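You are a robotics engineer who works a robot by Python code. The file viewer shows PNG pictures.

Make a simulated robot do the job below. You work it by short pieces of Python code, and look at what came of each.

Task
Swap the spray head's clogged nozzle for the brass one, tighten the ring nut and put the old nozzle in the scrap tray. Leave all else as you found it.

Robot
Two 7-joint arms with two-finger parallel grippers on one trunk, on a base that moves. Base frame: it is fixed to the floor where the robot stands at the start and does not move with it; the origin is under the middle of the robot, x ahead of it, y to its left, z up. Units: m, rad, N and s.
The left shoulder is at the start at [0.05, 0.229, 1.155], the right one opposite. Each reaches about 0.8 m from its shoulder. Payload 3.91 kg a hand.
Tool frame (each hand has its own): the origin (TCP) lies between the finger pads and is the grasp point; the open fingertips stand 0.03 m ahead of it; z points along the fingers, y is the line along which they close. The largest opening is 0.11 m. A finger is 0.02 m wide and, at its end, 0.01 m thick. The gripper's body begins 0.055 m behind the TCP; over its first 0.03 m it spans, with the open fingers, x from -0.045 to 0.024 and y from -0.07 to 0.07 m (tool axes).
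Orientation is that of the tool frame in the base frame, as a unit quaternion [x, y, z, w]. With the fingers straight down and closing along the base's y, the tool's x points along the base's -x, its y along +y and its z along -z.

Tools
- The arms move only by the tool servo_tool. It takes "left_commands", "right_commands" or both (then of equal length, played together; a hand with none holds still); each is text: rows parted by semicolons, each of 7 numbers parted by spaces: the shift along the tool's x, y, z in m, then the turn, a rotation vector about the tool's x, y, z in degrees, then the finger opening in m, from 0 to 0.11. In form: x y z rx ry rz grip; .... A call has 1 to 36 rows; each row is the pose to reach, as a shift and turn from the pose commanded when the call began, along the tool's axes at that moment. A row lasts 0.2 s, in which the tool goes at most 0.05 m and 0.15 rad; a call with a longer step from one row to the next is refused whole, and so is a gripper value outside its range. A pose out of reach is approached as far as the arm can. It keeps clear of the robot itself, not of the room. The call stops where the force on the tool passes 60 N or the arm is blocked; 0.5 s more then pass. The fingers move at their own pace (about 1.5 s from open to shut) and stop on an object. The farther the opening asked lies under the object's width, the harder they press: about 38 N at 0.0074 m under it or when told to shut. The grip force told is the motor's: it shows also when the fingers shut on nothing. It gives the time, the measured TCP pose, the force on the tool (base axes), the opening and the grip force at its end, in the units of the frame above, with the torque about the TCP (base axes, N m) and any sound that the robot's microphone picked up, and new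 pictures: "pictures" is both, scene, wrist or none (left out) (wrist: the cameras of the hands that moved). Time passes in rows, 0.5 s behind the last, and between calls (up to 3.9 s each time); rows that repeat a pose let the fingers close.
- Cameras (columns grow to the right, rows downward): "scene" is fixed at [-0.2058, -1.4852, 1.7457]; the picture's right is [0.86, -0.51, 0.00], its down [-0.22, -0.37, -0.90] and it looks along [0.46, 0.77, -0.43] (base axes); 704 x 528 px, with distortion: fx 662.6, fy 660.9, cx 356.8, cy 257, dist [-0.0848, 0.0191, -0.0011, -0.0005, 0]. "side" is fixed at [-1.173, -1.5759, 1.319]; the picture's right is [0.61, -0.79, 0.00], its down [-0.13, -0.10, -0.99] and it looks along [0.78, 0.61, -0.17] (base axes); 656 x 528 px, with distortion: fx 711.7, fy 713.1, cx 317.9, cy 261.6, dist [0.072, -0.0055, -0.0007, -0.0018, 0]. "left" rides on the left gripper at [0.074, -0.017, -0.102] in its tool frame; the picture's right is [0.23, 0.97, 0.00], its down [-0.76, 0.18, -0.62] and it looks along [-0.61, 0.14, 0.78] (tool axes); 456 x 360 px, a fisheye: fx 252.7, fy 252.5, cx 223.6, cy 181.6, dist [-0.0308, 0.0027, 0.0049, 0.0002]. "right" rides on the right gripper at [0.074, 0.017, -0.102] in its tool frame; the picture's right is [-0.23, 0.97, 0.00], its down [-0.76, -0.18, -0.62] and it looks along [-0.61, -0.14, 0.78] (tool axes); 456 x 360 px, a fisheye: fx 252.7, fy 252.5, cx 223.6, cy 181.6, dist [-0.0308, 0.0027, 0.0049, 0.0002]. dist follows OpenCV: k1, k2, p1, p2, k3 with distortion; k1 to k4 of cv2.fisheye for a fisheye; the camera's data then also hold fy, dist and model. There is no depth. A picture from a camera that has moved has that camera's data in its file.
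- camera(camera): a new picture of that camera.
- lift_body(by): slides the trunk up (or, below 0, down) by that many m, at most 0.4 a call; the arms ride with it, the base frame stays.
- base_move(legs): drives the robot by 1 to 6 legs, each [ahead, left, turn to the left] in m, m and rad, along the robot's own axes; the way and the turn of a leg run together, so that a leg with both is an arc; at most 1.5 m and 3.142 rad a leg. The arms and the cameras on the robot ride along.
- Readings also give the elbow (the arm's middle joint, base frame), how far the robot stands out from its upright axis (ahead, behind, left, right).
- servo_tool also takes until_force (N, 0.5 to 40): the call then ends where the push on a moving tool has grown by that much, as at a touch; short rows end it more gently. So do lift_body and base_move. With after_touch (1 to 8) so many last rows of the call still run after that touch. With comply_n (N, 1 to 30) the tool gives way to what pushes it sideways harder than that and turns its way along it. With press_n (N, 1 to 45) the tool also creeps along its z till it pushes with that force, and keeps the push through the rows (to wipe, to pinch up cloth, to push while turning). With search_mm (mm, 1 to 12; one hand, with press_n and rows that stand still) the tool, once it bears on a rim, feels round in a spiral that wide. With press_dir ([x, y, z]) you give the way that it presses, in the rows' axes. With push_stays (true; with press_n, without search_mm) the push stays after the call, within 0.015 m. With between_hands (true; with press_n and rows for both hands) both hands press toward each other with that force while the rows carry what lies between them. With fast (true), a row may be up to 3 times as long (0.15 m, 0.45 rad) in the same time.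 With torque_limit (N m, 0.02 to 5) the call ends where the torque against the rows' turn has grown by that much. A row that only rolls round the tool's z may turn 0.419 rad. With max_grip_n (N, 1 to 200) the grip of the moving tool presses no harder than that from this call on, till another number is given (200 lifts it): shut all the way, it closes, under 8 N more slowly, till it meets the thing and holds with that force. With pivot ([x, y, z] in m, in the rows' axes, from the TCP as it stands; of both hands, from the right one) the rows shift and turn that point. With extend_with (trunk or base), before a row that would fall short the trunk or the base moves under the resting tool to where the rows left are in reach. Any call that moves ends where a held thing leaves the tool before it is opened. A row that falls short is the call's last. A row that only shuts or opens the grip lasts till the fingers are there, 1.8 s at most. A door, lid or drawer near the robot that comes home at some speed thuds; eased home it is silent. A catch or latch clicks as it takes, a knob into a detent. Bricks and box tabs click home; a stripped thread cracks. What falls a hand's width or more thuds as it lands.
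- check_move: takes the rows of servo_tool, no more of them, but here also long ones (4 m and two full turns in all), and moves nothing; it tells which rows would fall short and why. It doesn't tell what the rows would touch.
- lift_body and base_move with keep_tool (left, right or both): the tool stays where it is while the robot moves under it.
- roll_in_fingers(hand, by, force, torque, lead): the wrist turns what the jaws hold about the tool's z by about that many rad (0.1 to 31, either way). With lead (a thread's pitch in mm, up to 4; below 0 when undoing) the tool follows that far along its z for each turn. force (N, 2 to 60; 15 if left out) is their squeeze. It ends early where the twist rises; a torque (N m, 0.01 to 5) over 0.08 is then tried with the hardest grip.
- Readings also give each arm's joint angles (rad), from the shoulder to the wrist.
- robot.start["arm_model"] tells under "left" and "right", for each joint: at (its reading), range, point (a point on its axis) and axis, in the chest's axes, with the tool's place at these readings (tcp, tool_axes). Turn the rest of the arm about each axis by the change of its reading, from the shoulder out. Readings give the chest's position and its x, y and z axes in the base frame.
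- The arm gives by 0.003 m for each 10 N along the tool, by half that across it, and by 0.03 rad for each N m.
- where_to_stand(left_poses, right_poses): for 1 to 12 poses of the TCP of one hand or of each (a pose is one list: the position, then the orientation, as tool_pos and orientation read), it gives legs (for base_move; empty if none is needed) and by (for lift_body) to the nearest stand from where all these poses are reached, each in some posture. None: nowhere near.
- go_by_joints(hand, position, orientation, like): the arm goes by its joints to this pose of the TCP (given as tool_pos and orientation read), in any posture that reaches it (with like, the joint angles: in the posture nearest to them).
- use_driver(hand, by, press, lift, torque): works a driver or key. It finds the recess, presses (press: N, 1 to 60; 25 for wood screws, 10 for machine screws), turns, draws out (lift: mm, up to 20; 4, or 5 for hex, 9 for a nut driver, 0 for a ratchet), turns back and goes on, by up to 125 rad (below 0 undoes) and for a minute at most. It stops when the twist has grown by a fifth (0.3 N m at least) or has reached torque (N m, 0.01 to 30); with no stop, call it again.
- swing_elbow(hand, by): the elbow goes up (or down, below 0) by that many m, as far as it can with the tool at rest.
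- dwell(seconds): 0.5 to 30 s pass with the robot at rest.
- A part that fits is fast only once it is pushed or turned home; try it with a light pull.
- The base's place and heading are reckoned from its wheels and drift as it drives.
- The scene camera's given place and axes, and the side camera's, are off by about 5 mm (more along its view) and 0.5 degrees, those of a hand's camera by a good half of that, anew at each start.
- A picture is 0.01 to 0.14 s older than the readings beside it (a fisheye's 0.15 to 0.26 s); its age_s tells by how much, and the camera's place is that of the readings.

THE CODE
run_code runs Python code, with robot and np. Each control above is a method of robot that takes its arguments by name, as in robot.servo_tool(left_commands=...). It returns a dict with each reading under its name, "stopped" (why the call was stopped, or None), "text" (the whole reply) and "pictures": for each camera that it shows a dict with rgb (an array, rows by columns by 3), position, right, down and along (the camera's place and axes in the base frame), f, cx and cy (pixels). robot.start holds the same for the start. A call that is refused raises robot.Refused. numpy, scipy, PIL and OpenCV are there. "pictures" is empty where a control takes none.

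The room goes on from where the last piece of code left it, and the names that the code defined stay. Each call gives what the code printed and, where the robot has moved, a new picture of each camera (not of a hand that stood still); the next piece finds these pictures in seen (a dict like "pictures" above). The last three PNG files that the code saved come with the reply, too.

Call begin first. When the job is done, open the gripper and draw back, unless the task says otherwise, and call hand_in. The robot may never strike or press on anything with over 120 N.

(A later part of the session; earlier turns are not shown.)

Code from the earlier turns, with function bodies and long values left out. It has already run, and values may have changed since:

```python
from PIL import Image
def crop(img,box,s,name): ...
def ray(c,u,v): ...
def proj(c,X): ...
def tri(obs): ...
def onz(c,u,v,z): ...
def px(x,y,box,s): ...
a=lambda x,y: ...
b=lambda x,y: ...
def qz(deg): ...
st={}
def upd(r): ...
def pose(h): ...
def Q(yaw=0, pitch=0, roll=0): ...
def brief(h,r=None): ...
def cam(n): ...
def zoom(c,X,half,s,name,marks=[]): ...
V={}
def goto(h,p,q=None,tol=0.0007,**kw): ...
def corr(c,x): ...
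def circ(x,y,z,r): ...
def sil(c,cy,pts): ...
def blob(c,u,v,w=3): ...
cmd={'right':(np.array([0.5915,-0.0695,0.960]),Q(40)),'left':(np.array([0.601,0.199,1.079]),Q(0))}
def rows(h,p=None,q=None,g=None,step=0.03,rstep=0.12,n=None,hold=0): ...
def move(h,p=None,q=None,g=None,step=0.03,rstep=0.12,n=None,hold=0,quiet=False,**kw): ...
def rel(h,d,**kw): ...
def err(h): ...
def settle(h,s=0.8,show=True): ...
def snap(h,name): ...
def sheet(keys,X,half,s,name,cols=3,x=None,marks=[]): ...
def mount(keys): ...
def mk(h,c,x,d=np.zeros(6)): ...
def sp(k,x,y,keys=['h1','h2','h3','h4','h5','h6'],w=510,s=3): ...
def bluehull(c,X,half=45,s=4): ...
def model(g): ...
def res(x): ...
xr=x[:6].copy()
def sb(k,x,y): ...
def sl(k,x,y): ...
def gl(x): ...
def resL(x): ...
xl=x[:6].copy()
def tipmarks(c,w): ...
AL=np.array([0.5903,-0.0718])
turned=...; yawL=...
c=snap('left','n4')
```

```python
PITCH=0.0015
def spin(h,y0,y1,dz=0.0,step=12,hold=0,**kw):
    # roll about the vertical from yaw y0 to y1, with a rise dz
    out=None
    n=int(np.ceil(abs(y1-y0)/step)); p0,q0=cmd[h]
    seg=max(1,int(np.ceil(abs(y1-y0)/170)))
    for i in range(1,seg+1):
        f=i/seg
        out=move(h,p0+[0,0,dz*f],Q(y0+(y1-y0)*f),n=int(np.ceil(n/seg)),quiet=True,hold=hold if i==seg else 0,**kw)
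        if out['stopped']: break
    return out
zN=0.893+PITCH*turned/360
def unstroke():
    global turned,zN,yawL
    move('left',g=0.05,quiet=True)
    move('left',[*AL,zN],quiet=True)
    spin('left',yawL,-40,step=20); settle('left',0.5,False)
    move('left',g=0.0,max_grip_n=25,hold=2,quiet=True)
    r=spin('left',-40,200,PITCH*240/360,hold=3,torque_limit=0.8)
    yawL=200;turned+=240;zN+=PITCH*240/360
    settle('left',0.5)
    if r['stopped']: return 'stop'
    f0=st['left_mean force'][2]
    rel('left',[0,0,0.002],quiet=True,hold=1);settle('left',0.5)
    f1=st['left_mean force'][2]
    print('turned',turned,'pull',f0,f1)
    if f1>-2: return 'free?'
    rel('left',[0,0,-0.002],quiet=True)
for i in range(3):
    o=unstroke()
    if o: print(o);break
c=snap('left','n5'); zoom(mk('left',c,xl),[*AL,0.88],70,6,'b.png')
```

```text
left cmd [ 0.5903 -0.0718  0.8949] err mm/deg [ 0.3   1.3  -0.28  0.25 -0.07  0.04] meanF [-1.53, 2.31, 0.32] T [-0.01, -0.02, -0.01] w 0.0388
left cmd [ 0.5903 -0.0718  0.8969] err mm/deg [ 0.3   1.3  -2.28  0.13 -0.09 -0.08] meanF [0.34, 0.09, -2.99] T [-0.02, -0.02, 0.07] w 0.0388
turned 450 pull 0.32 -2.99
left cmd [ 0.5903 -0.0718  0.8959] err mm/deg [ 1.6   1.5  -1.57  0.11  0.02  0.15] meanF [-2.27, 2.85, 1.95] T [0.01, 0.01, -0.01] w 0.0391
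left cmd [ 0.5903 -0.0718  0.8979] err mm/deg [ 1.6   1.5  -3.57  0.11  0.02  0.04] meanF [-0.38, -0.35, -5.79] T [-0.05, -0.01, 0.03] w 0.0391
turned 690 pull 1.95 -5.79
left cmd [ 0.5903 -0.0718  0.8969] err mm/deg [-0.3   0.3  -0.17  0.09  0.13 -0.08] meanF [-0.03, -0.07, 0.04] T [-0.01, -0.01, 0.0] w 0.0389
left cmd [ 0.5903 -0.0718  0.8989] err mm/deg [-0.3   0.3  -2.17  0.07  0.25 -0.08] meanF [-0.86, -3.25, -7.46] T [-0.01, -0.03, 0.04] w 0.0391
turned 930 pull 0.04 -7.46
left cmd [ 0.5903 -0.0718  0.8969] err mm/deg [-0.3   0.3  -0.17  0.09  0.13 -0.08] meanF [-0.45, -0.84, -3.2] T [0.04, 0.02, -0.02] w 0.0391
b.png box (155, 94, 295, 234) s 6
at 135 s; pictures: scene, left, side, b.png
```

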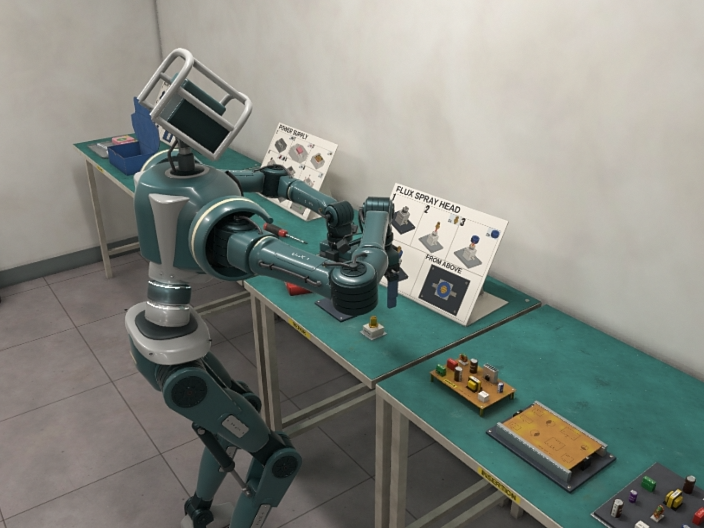

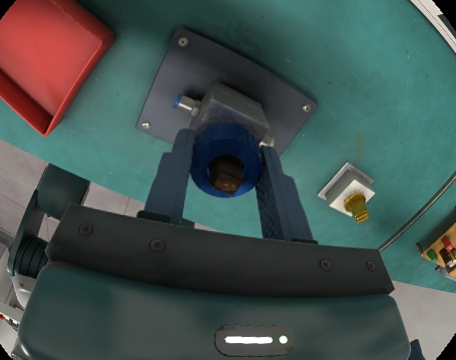

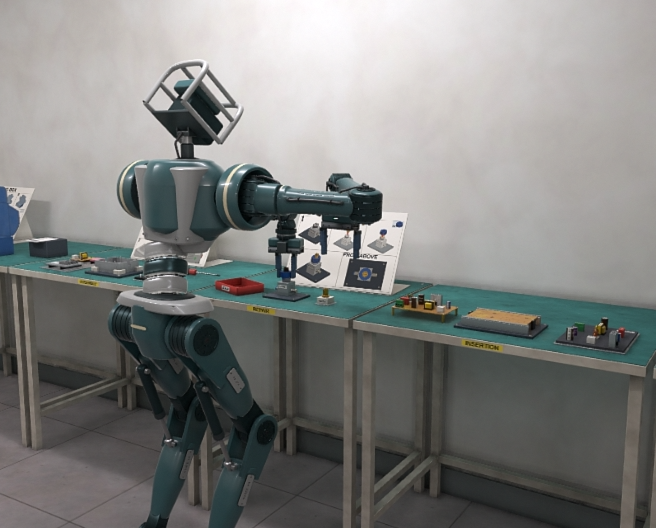

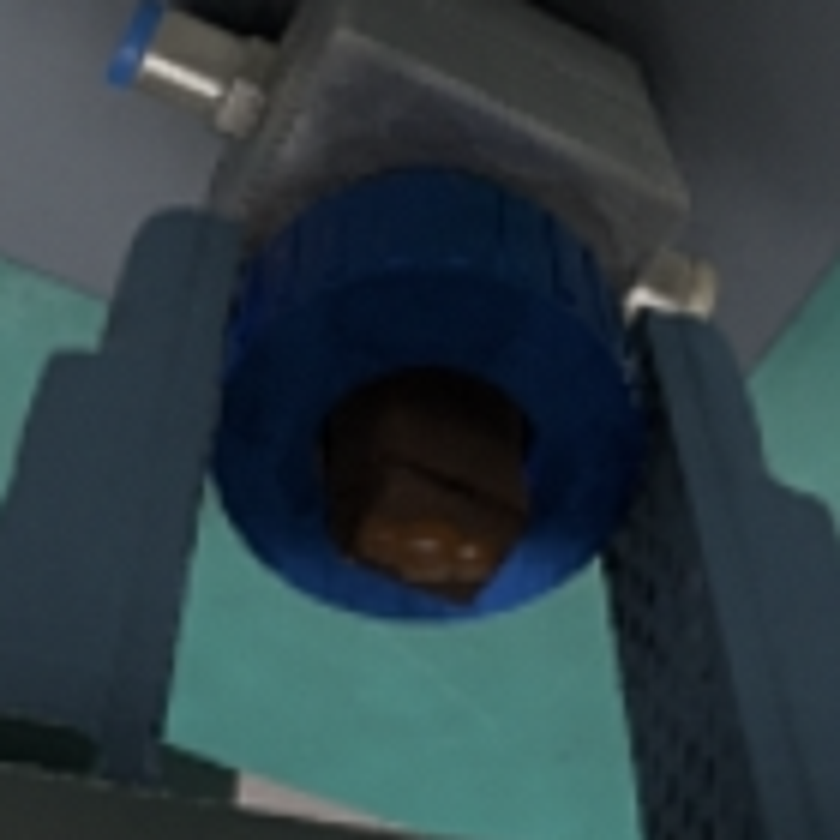

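```python
for i in range(4):
    o=unstroke()
    if o: print(o);break
c=snap('left','n6'); zoom(mk('left',c,xl),[*AL,0.885],70,6,'b.png')
```

```text
left cmd [ 0.5903 -0.0718  0.8979] err mm/deg [ 1.2   0.4   0.13  0.04 -0.23  0.04] meanF [1.01, 2.98, 0.57] T [0.04, -0.01, -0.01] w 0.0387
left cmd [ 0.5903 -0.0718  0.8999] err mm/deg [ 0.4   0.1  -0.77 -0.07 -0.25 -0.08] meanF [1.2, 1.73, -0.57] T [0.01, -0.03, 0.02] w 0.0387
turned 1170 pull 0.57 -0.57
free?
left cmd [ 0.5903 -0.0718  0.8999] err mm/deg [ 0.2   0.   -0.67  0.06 -0.34 -0.19] meanF [0.51, 0.55, -0.45] T [0.02, 0.0, -0.04] w 0.0387
b.png box (155, 96, 295, 236) s 6
at 148 s; pictures: scene, left, side, b.png
```

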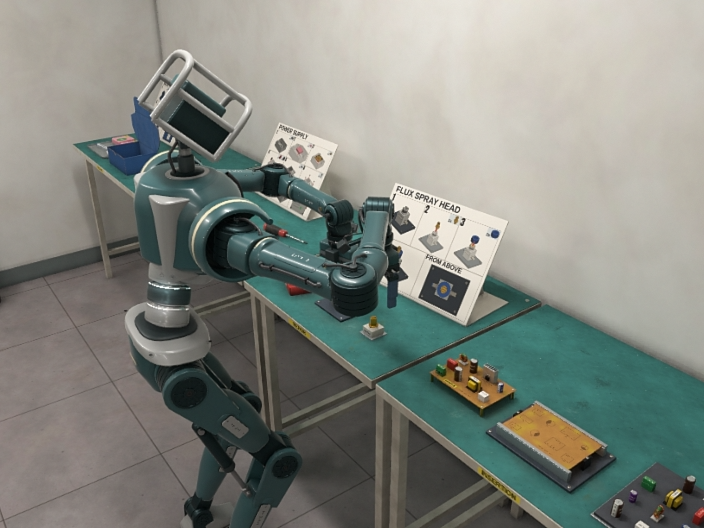

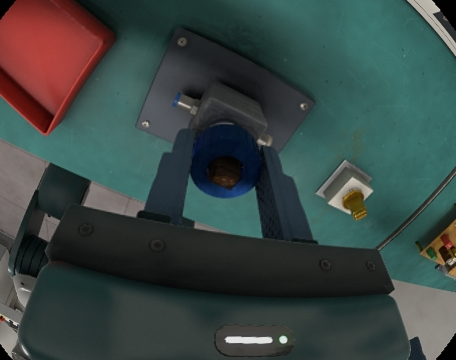

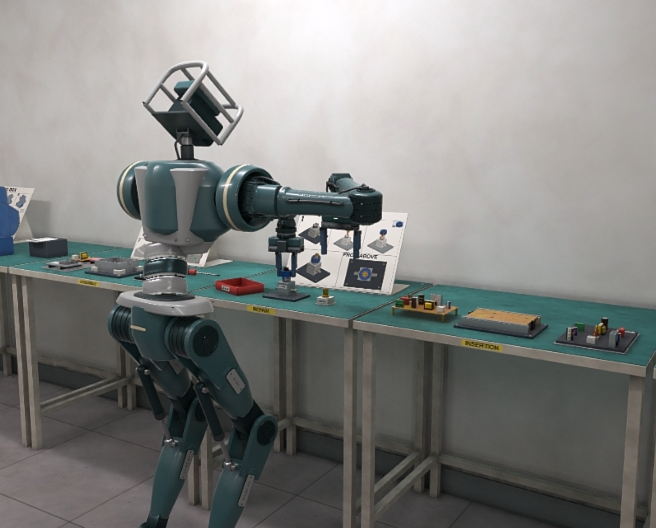

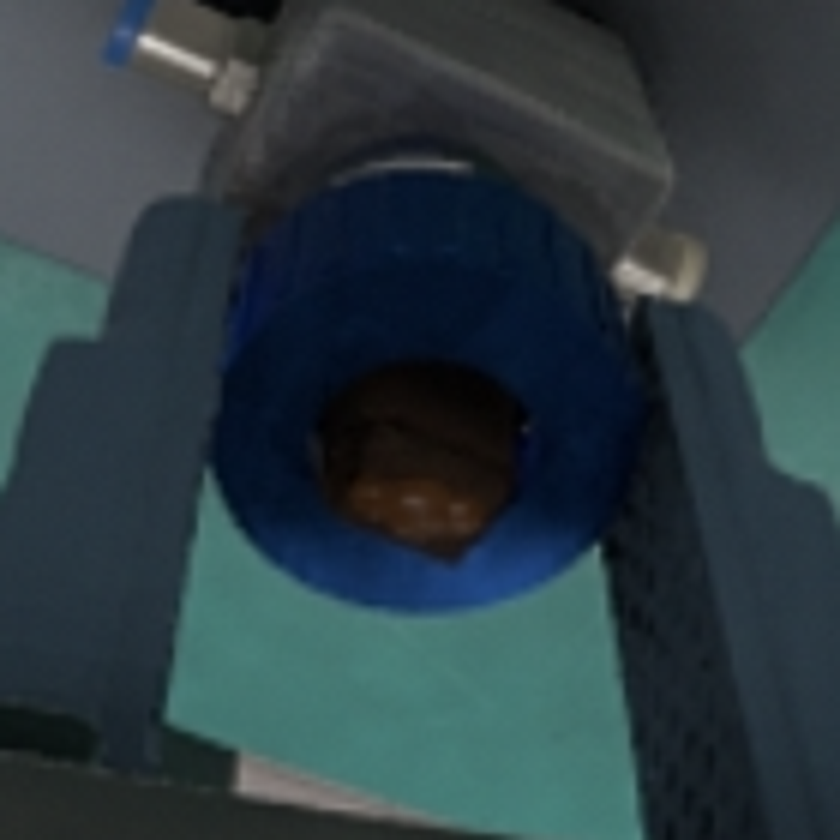

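```python
rel('left',[0,0,0.012],step=0.003,until_force=6); settle('left')
c=snap('left','n7'); zoom(mk('left',c,xl),[*AL,0.895],70,6,'a.png')
if not st['stopped']:
    rel('left',[0,0,0.04],step=0.004,until_force=6)
    c=snap('left','n8'); zoom(mk('left',c,xl),[*AL,0.91],70,6,'b.png')
```

```text
left t 149.6 pos [ 0.5884 -0.0718  0.9114] ypr [-1.602e+02  3.000e-01  1.000e-01] F [0.0, 0.3, -0.8] T [0.02, 0.0, -0.05] w 0.0387 gf 22.3 stopped None
   | left joints allow a turn about the tool's z of: [4.712, -1.396]
left cmd [ 0.5903 -0.0718  0.9119] err mm/deg [-1.8  -0.1  -0.38 -0.05 -0.36 -0.19] meanF [0.16, -0.05, -0.27] T [0.0, -0.01, -0.01] w 0.0387
left cmd [ 0.5903 -0.0718  0.9119] err mm/deg [-1.8  -0.1  -0.38 -0.05 -0.36 -0.19] meanF [-0.13, -0.11, -0.48] T [0.04, 0.0, 0.02] w 0.0387
a.png box (155, 94, 295, 234) s 6
left t 153.8 pos [ 0.5904 -0.0722  0.9518] ypr [-160.2    0.3    0.2] F [0.3, -0.3, -0.5] T [-0.01, -0.01, 0.0] w 0.0387 gf 22.1 stopped None
   | left joints allow a turn about the tool's z of: [4.712, -1.222]
left cmd [ 0.5903 -0.0718  0.9519] err mm/deg [ 0.2  -0.3  -0.18 -0.05 -0.36 -0.19] meanF [-0.12, 0.05, -0.57] T [0.02, 0.0, -0.04] w 0.0387
b.png box (155, 72, 295, 212) s 6
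at 155 s; pictures: scene, left, side, a.png, b.png
```

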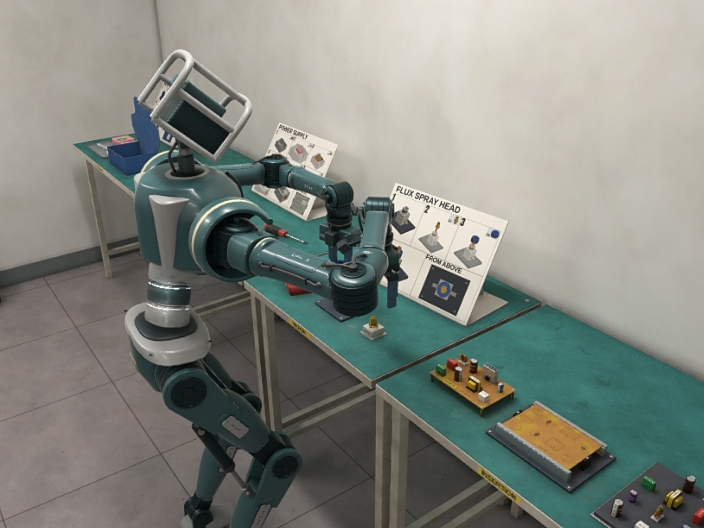

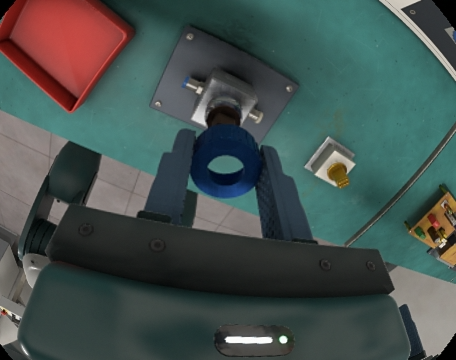

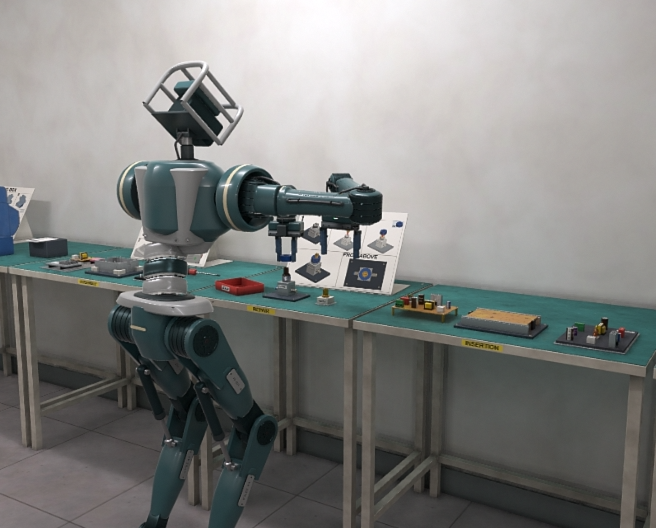

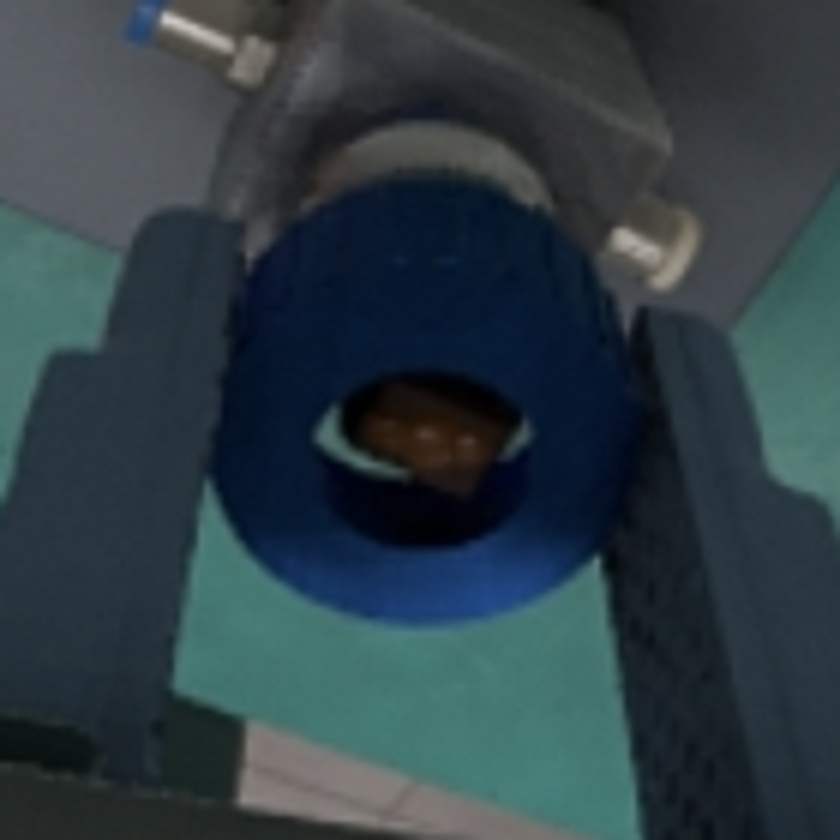

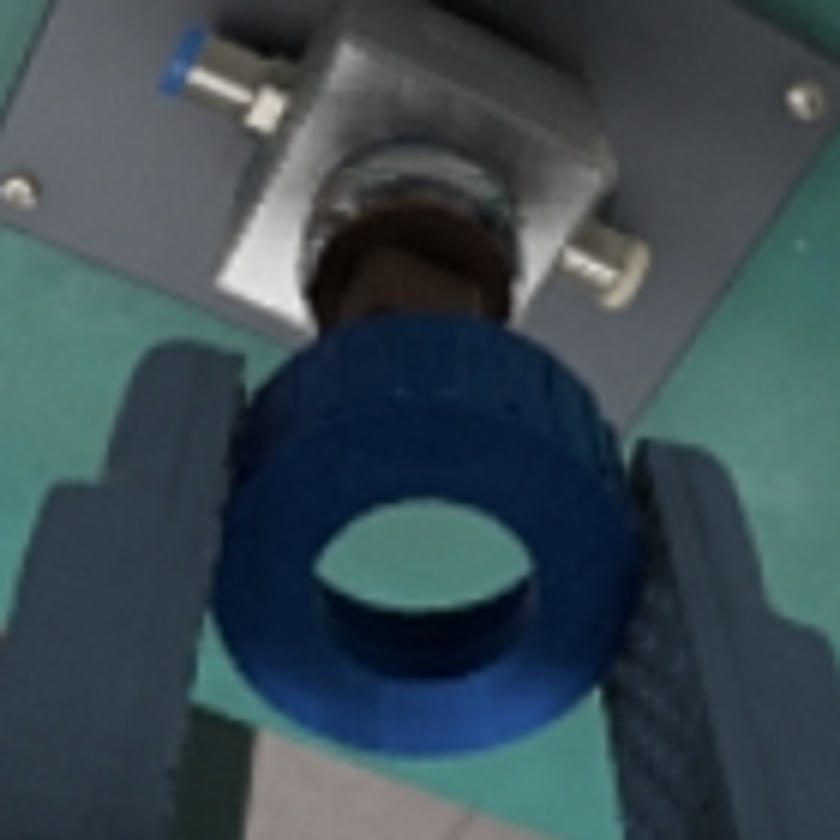

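```python
rel('left',[0,0,0.04],quiet=True)
spin('left',200,60,step=15)
rs,_,_=rows('left',[0.55,0.40,1.0],Q(60)); print(robot.check_move(left_commands='; '.join(rs))['text'])
move('left',[0.55,0.40,1.0],Q(60))
AR=np.array([0.5899,-0.0711])
move('right',[0.585,-0.15,0.99],Q(-40),g=0.05,quiet=True)
move('right',[*AR,0.95],Q(-85)); c=snap('right','o1')
V['o1c']=mk('right',c,xr); zoom(V['o1c'],[*AR,0.88],50,9,'a.png')
```

```text
every row is in reach
left t 161.4 pos [0.5506 0.3982 0.9986] ypr [59.6  0.1 -0.1] F [0.0, 0.1, -0.9] T [-0.02, -0.01, -0.01] w 0.0387 gf 22.3 stopped None
   | left joints allow a turn about the tool's z of: [1.222, -4.538]
right t 164.9 pos [ 0.5919 -0.0694  0.9502] ypr [-85.2   0.1  -0.1] F [0.6, -0.2, -0.3] T [0.04, 0.03, -0.04] w 0.0497 gf 0.0 stopped None
   | right joints allow a turn about the tool's z of: [3.316, -2.618]
right cmd [ 0.5899 -0.0711  0.95  ] err mm/deg [ 2.    1.4   0.4   0.08 -0.08 -0.22] meanF [-0.16, 0.01, 0.05] T [0.03, -0.02, -0.02] w 0.0497
a.png box (170, 65, 270, 165) s 9
at 166 s; pictures: scene, right, left, side, a.png
```

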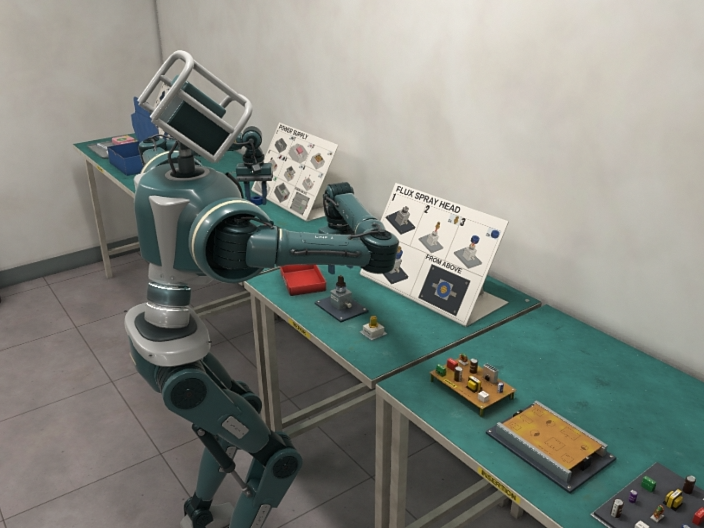

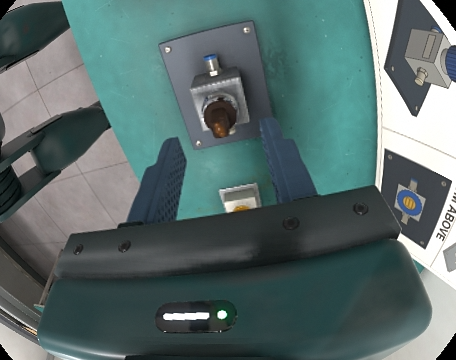

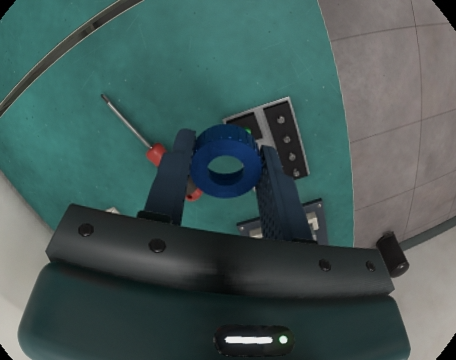

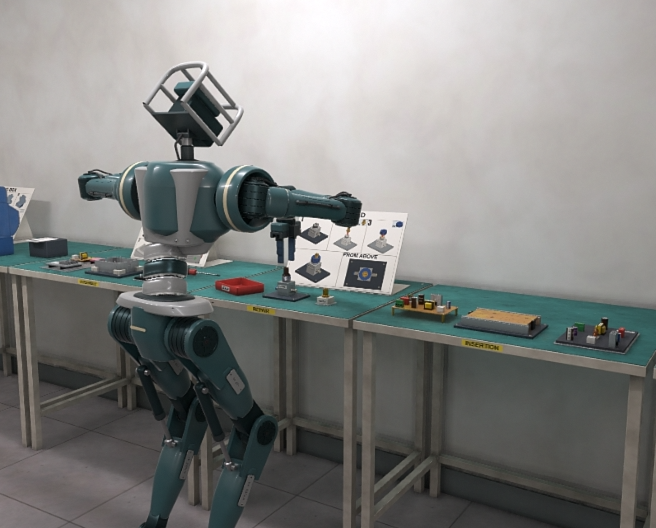

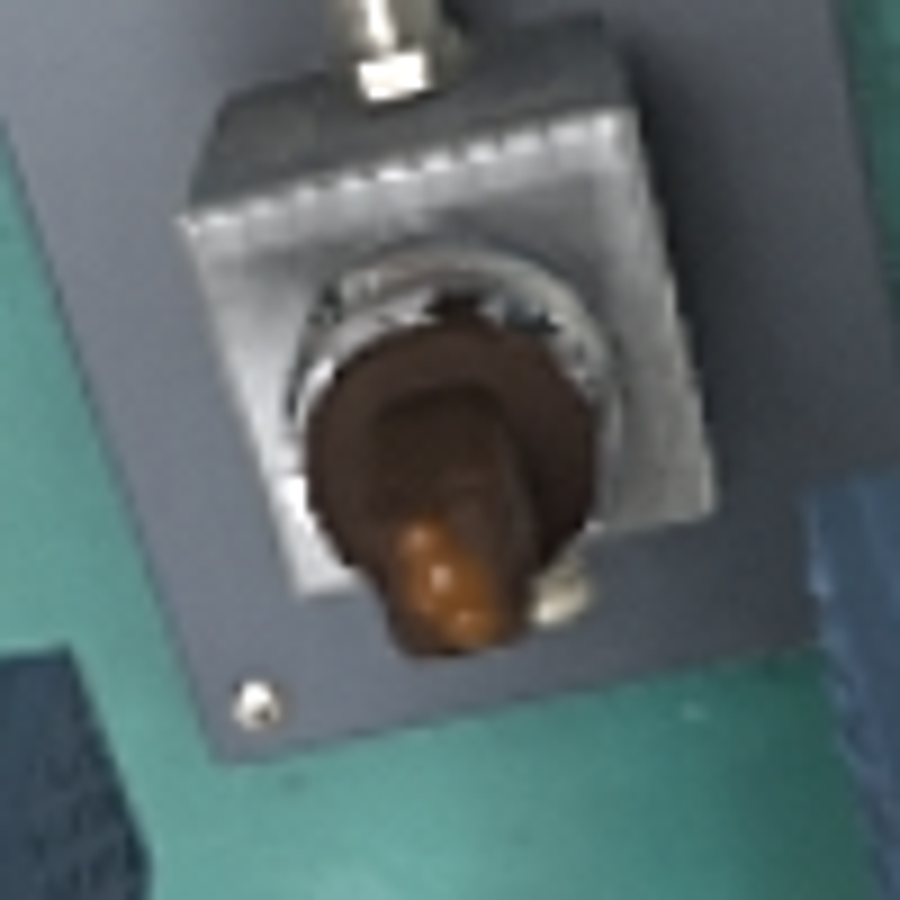

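```python
move('right',[*AR,0.94],Q(-85),g=0.018,hold=2); 
move('right',[*AR,0.918],step=0.004,until_force=3,quiet=True); 
c=snap('right','o2'); V['o2c']=mk('right',c,xr); zoom(V['o2c'],[*AR,0.89],50,9,'a.png')
def probe(h,z0,z1,dz=0.0007,F=2.5):
    out=[]
    z=z0
    while z>z1:
        z-=dz
        move(h,[*cmd[h][0][:2],z],quiet=True,n=1,hold=3)
        f=st[h+'_mean force'];out.append((round(z,4),st[h+'_tool_pos'][2],f))
        if f[2]>F or st['stopped']: break
    for o in out: print(o)
    return z
zt_old=probe('right',0.918,0.902,dz=0.001)
```

```text
right t 166.5 pos [ 0.5907 -0.0697  0.9387] ypr [-85.2   0.1   0.2] F [0.6, -0.9, 0.3] T [0.0, -0.04, 0.01] w 0.0176 gf 0.2 stopped None
   | right joints allow a turn about the tool's z of: [3.316, -2.618]
right cmd [ 0.5899 -0.0711  0.918 ] err mm/deg [ 0.2   0.6  -2.    0.08 -0.08 -0.06] meanF [-0.17, 0.09, 0.07] T [0.0, -0.04, 0.01] w 0.0176
a.png box (170, 92, 270, 192) s 9
(0.917, 0.9164, [0.36, -0.3, 0.27])
(0.916, 0.9151, [0.06, -0.17, -0.11])
(0.915, 0.9153, [-0.25, -0.28, -0.57])
(0.914, 0.9136, [-0.22, -0.26, -0.09])
(0.913, 0.9132, [-0.19, 0.0, 0.01])
(0.912, 0.9116, [0.19, 0.04, -0.01])
(0.911, 0.9095, [-0.09, 0.11, 0.22])
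(0.91, 0.9094, [0.04, 0.04, 0.29])
(0.909, 0.9091, [-0.19, 0.33, 1.6])
(0.908, 0.9091, [-0.57, 0.25, 2.57])
at 178 s; pictures: scene, right, side, a.png
```

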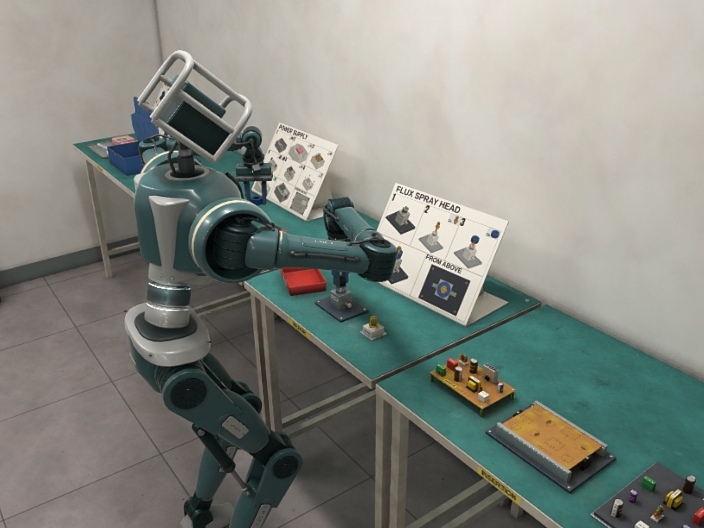

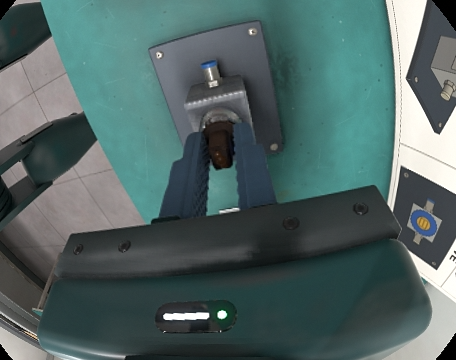

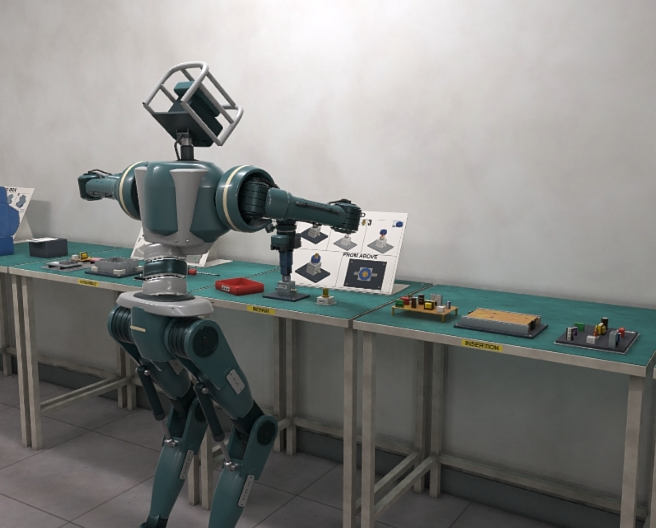

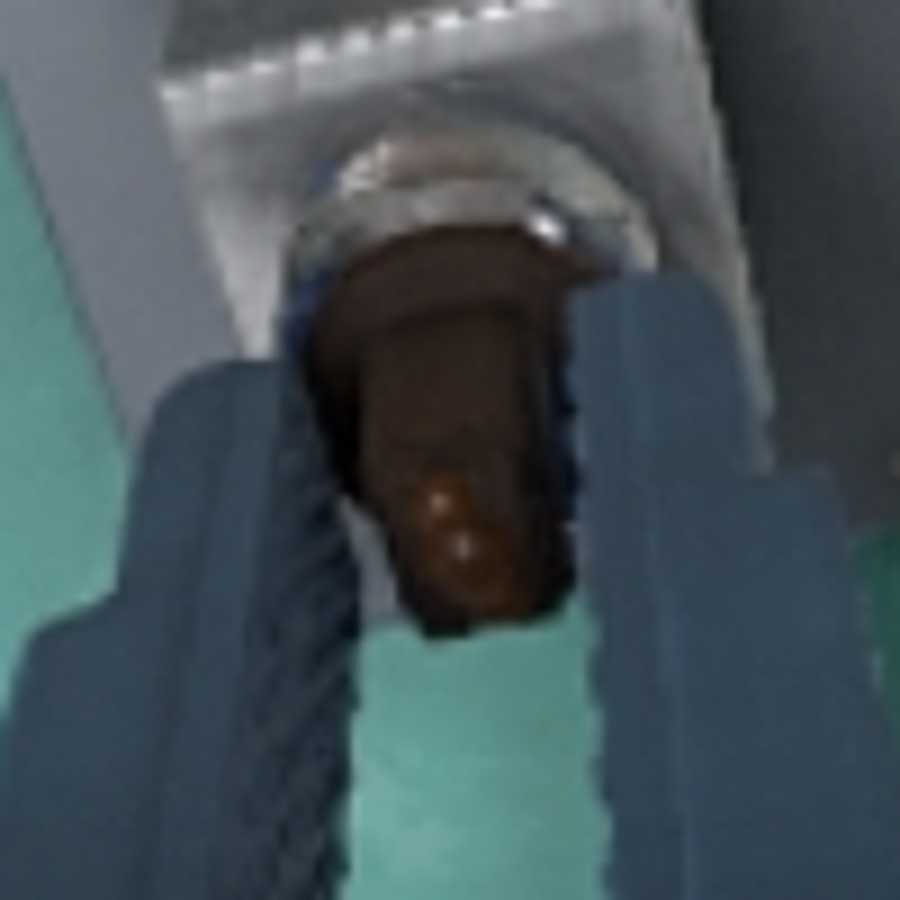

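```python
move('right',[*AR,0.9116],quiet=True,hold=1)
move('right',g=0.0,max_grip_n=20,hold=2)
c=snap('right','o3'); V['o3c']=mk('right',c,xr); zoom(V['o3c'],[*AR,0.89],50,9,'a.png')
for dz in [0.002,0.003,0.005,0.01]:
    r=rel('right',[0,0,dz],step=0.002,until_force=12,hold=3,quiet=True); print(cmd['right'][0],st['right_tool_pos'],st.get('right_mean force'),st['right_gripper_width'])
    if r['stopped']: break
c=snap('right','o4'); V['o4c']=mk('right',c,xr); zoom(V['o4c'],[*AR,0.89],50,9,'b.png')
```

```text
right t 179.5 pos [ 0.5908 -0.0711  0.9111] ypr [-85.1   0.1   0.1] F [-0.1, -1.0, 0.2] T [-0.01, 0.02, 0.01] w 0.0114 gf 17.8 stopped None
   | right joints allow a turn about the tool's z of: [3.316, -2.618]
right cmd [ 0.5899 -0.0711  0.9116] err mm/deg [ 0.9   0.   -0.5   0.08 -0.08 -0.06] meanF [-0.16, -0.35, 0.16] T [0.0, -0.04, -0.01] w 0.0114
a.png box (170, 98, 270, 198) s 9
[ 0.5899 -0.0711  0.9136] [0.5905, -0.0704, 0.914] [-0.63, -0.41, -0.12] 0.0114
[ 0.5899 -0.0711  0.9166] [0.5905, -0.0707, 0.916] [-0.53, -0.3, -0.71] 0.0114
[ 0.5899 -0.0711  0.9216] [0.591, -0.0714, 0.9212] [-0.01, 0.22, -1.08] 0.0114
[ 0.5899 -0.0711  0.9316] [0.5902, -0.0712, 0.9326] [0.05, -0.26, -0.46] 0.0114
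right cmd [ 0.5899 -0.0711  0.9316] err mm/deg [ 0.3   0.    0.9   0.08 -0.08 -0.06] meanF [0.08, -0.16, -0.44] T [0.02, -0.01, 0.01] w 0.0114
b.png box (170, 82, 270, 182) s 9
at 187 s; pictures: scene, right, side, a.png, b.png
```

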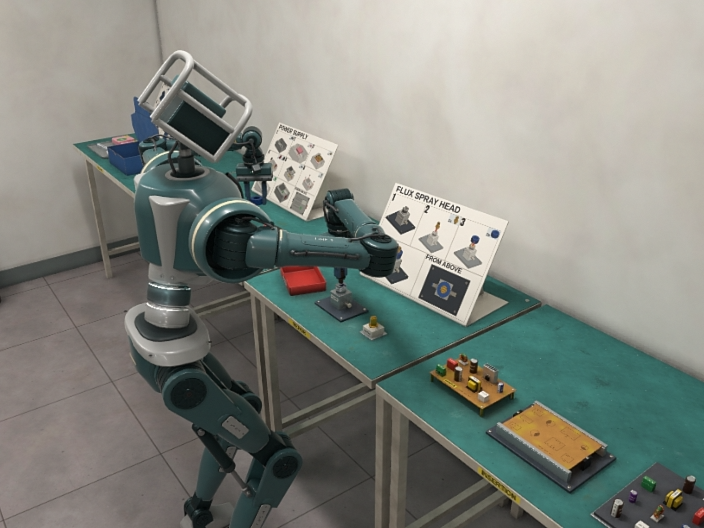

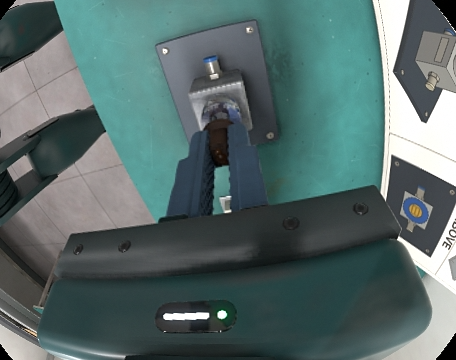

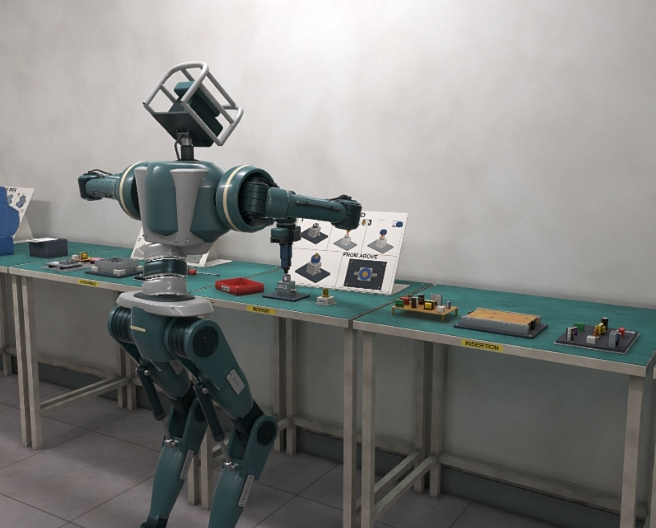

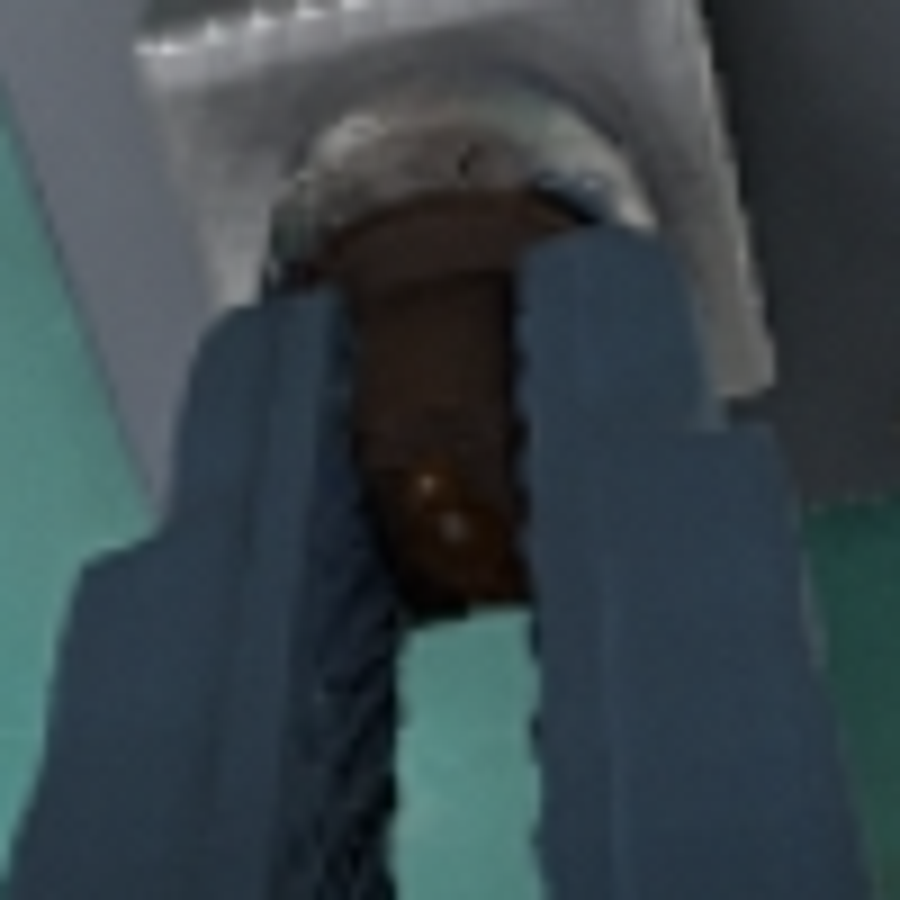

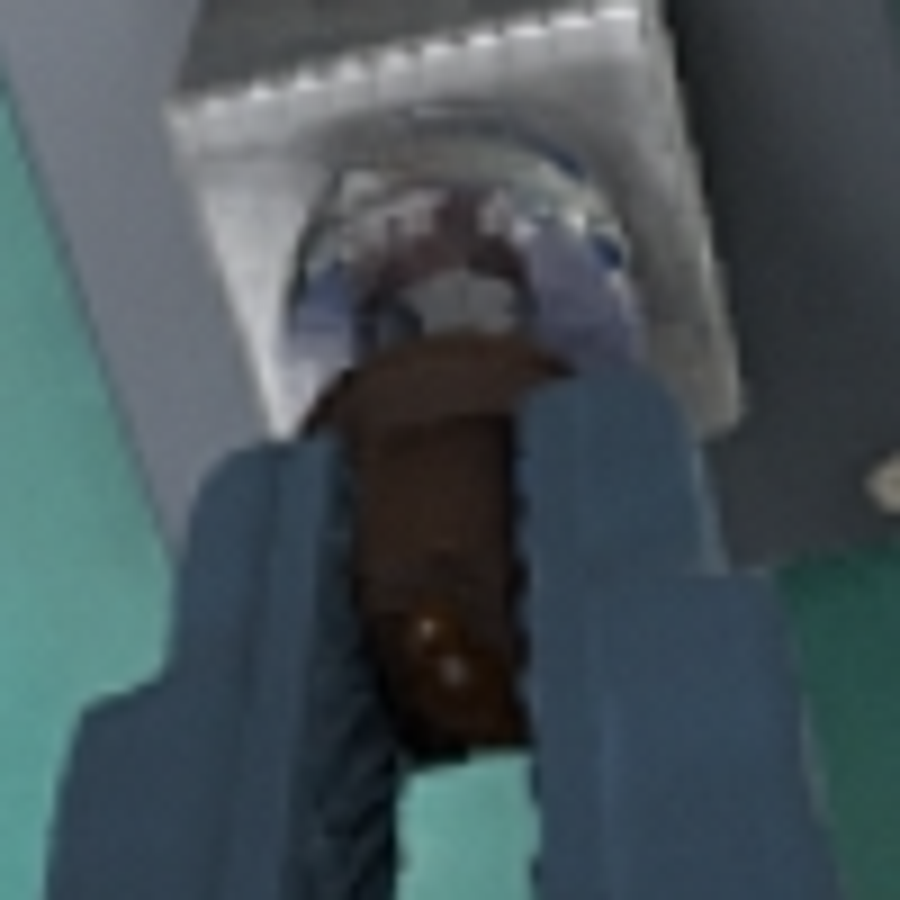

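```python
rel('right',[0,0,0.03],step=0.005,until_force=6,quiet=True)
move('right',[AR[0],AR[1]+0.025,0.965],quiet=True)
c=snap('right','o5'); V['o5c']=mk('right',c,xr); zoom(V['o5c'],[*AR,0.875],35,13,'a.png')
sd=cam('side'); zoom(sd,[0.59,-0.06,0.90],30,15,'b.png')
move('right',[0.568,0.12,0.965],Q(-60))
c=snap('right','t1'); V['t1c']=mk('right',c,xr)
Image.fromarray(c['rgb']).resize((1368,1080),Image.BICUBIC).save('c.png')
```

```text
right cmd [ 0.5899 -0.0461  0.965 ] err mm/deg [-0.1   2.3  -1.9   0.17 -0.15 -0.06] meanF [0.04, 0.08, -0.4] T [0.02, 0.0, 0.01] w 0.0114
a.png box (189, 96, 259, 166) s 13
b.png box (253, 240, 313, 300) s 15
right t 192.0 pos [0.5694 0.1195 0.9664] ypr [-60.    0.2   0. ] F [0.3, 0.2, -2.0] T [0.01, 0.02, -0.01] w 0.0114 gf 17.9 stopped None
   | right joints allow a turn about the tool's z of: [3.665, -2.269]
right cmd [0.568 0.12  0.965] err mm/deg [ 1.7  -0.1   1.1   0.11  0.2  -0.  ] meanF [-0.41, -0.04, -0.53] T [-0.02, 0.0, 0.01] w 0.0114
at 193 s; pictures: scene, right, side, a.png, b.png, c.png
```

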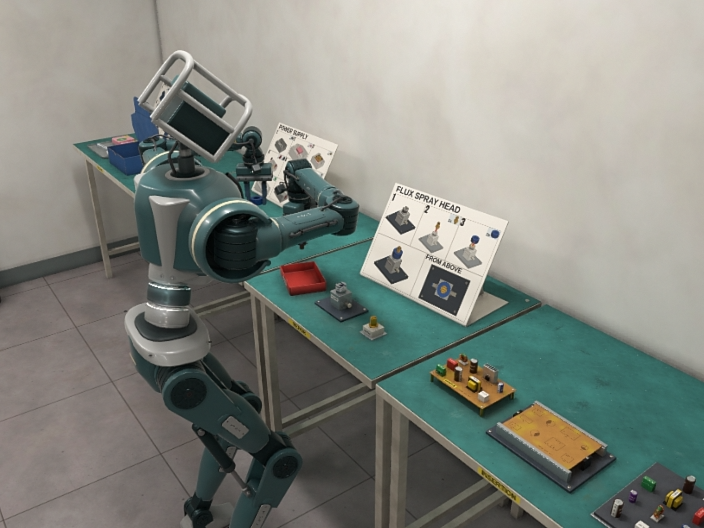

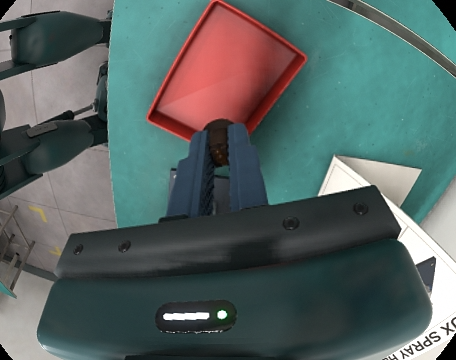

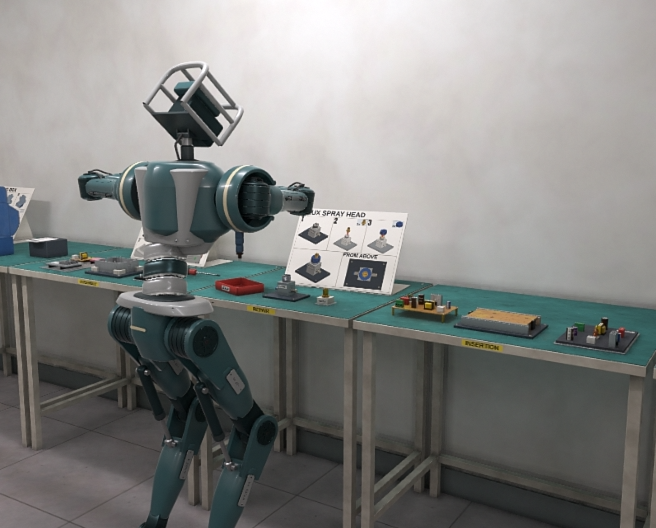

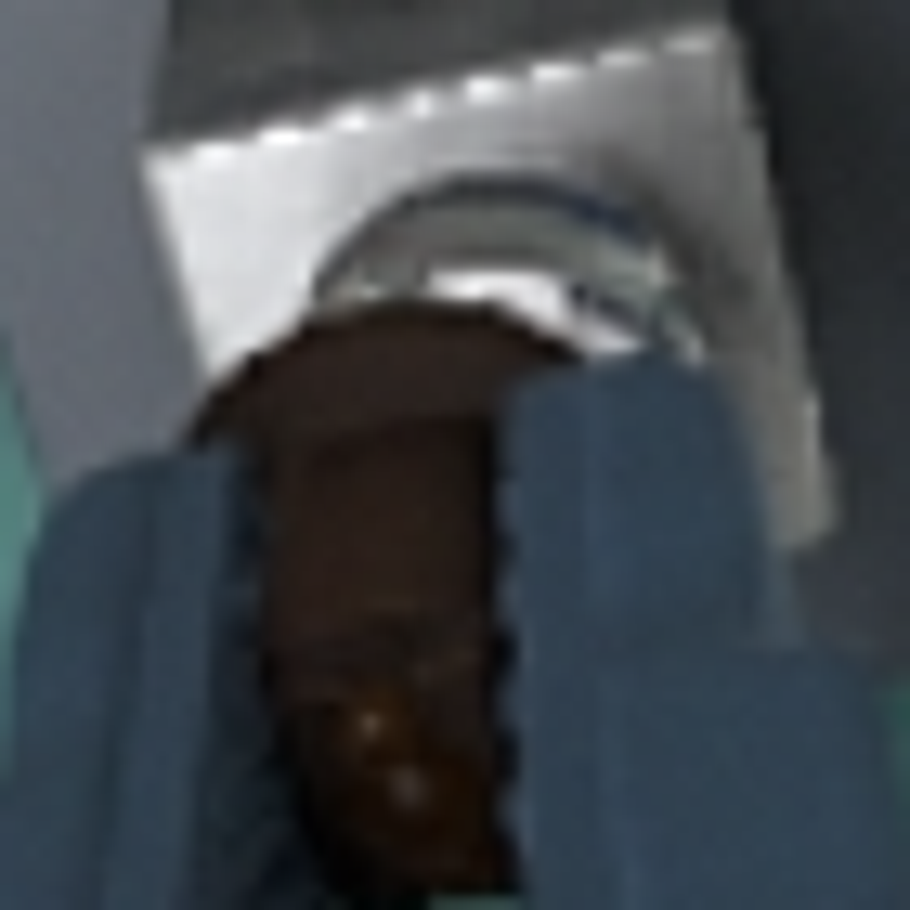

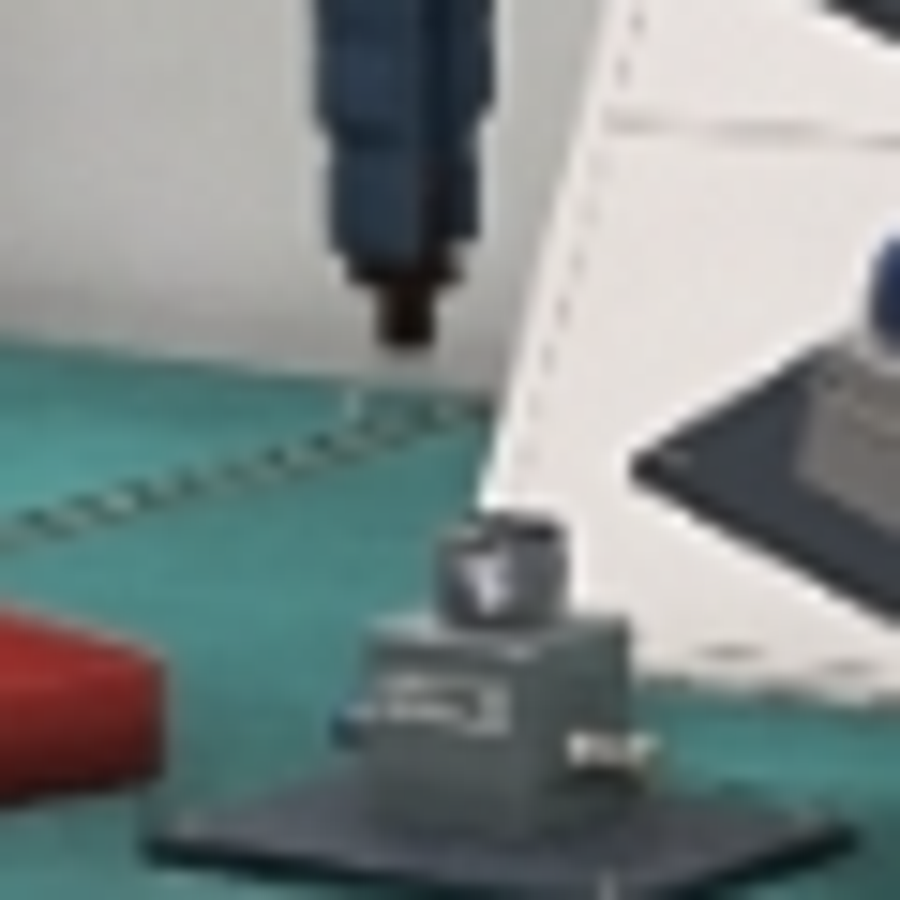

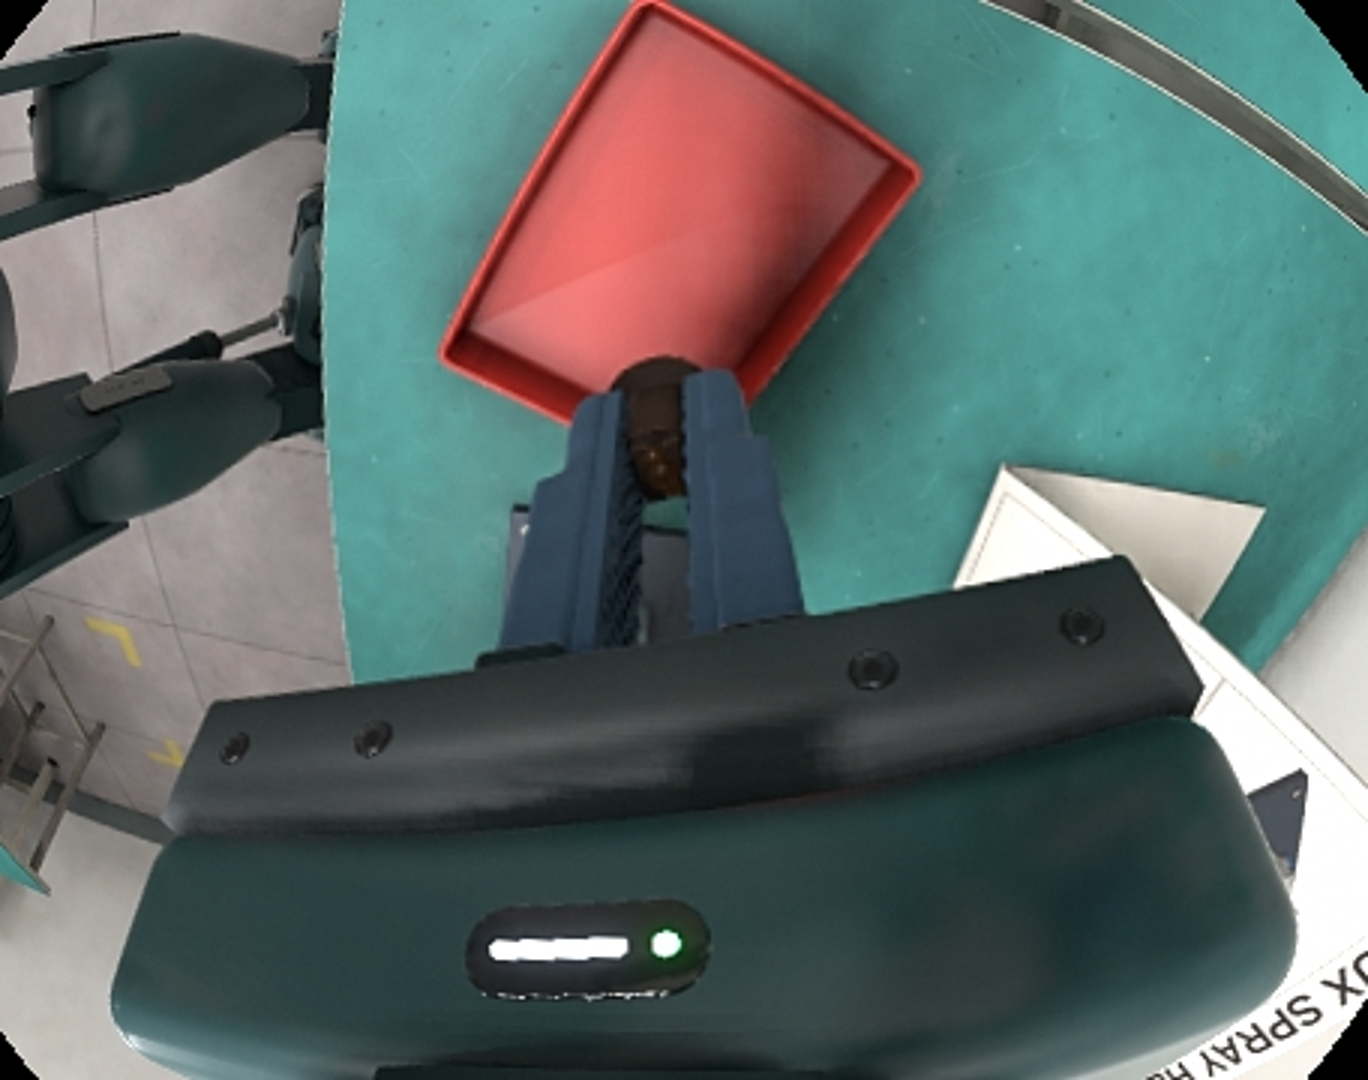

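```python
c=V['t1c'];A=onz(c,*px(445,355,(0,0),3),0.832);B=onz(c,*px(920,175,(0,0),3),0.832);TC=(A+B)/2;print(A,B,TC)
crop(cam('side')['rgb'],(208,270,270,302),16,'a.png')
move('right',[TC[0],TC[1],0.885],quiet=True)
r=move('right',[TC[0],TC[1],0.84],step=0.002,until_force=3)
settle('right')
```

```text
[0.5023 0.0709 0.832 ] [0.6362 0.1795 0.832 ] [0.56925 0.1252  0.832  ]
right t 197.6 pos [0.5713 0.1266 0.8558] ypr [-60.    0.2  -0.1] F [0.5, -0.2, 0.2] T [-0.02, 0.01, 0.03] w 0.0114 gf 18.1 stopped stopped in row 16 (right hand): the force on the tool changed by as much as was asked; the commanded pose now lies on the row's line, as far along as the tool got
   | right joints allow a turn about the tool's z of: [3.84, -2.269]
   | stopped in row 16 (right hand): the force on the tool changed by as much as was asked; the commanded pose now lies on the row's line, as far along as the tool got
right cmd [0.5713 0.1266 0.8558] err mm/deg [0. 0. 0. 0. 0. 0.] meanF [-0.2, 0.23, 0.12] T [0.01, 0.01, 0.02] w 0.0114
at 198 s; pictures: scene, right, side, a.png
```

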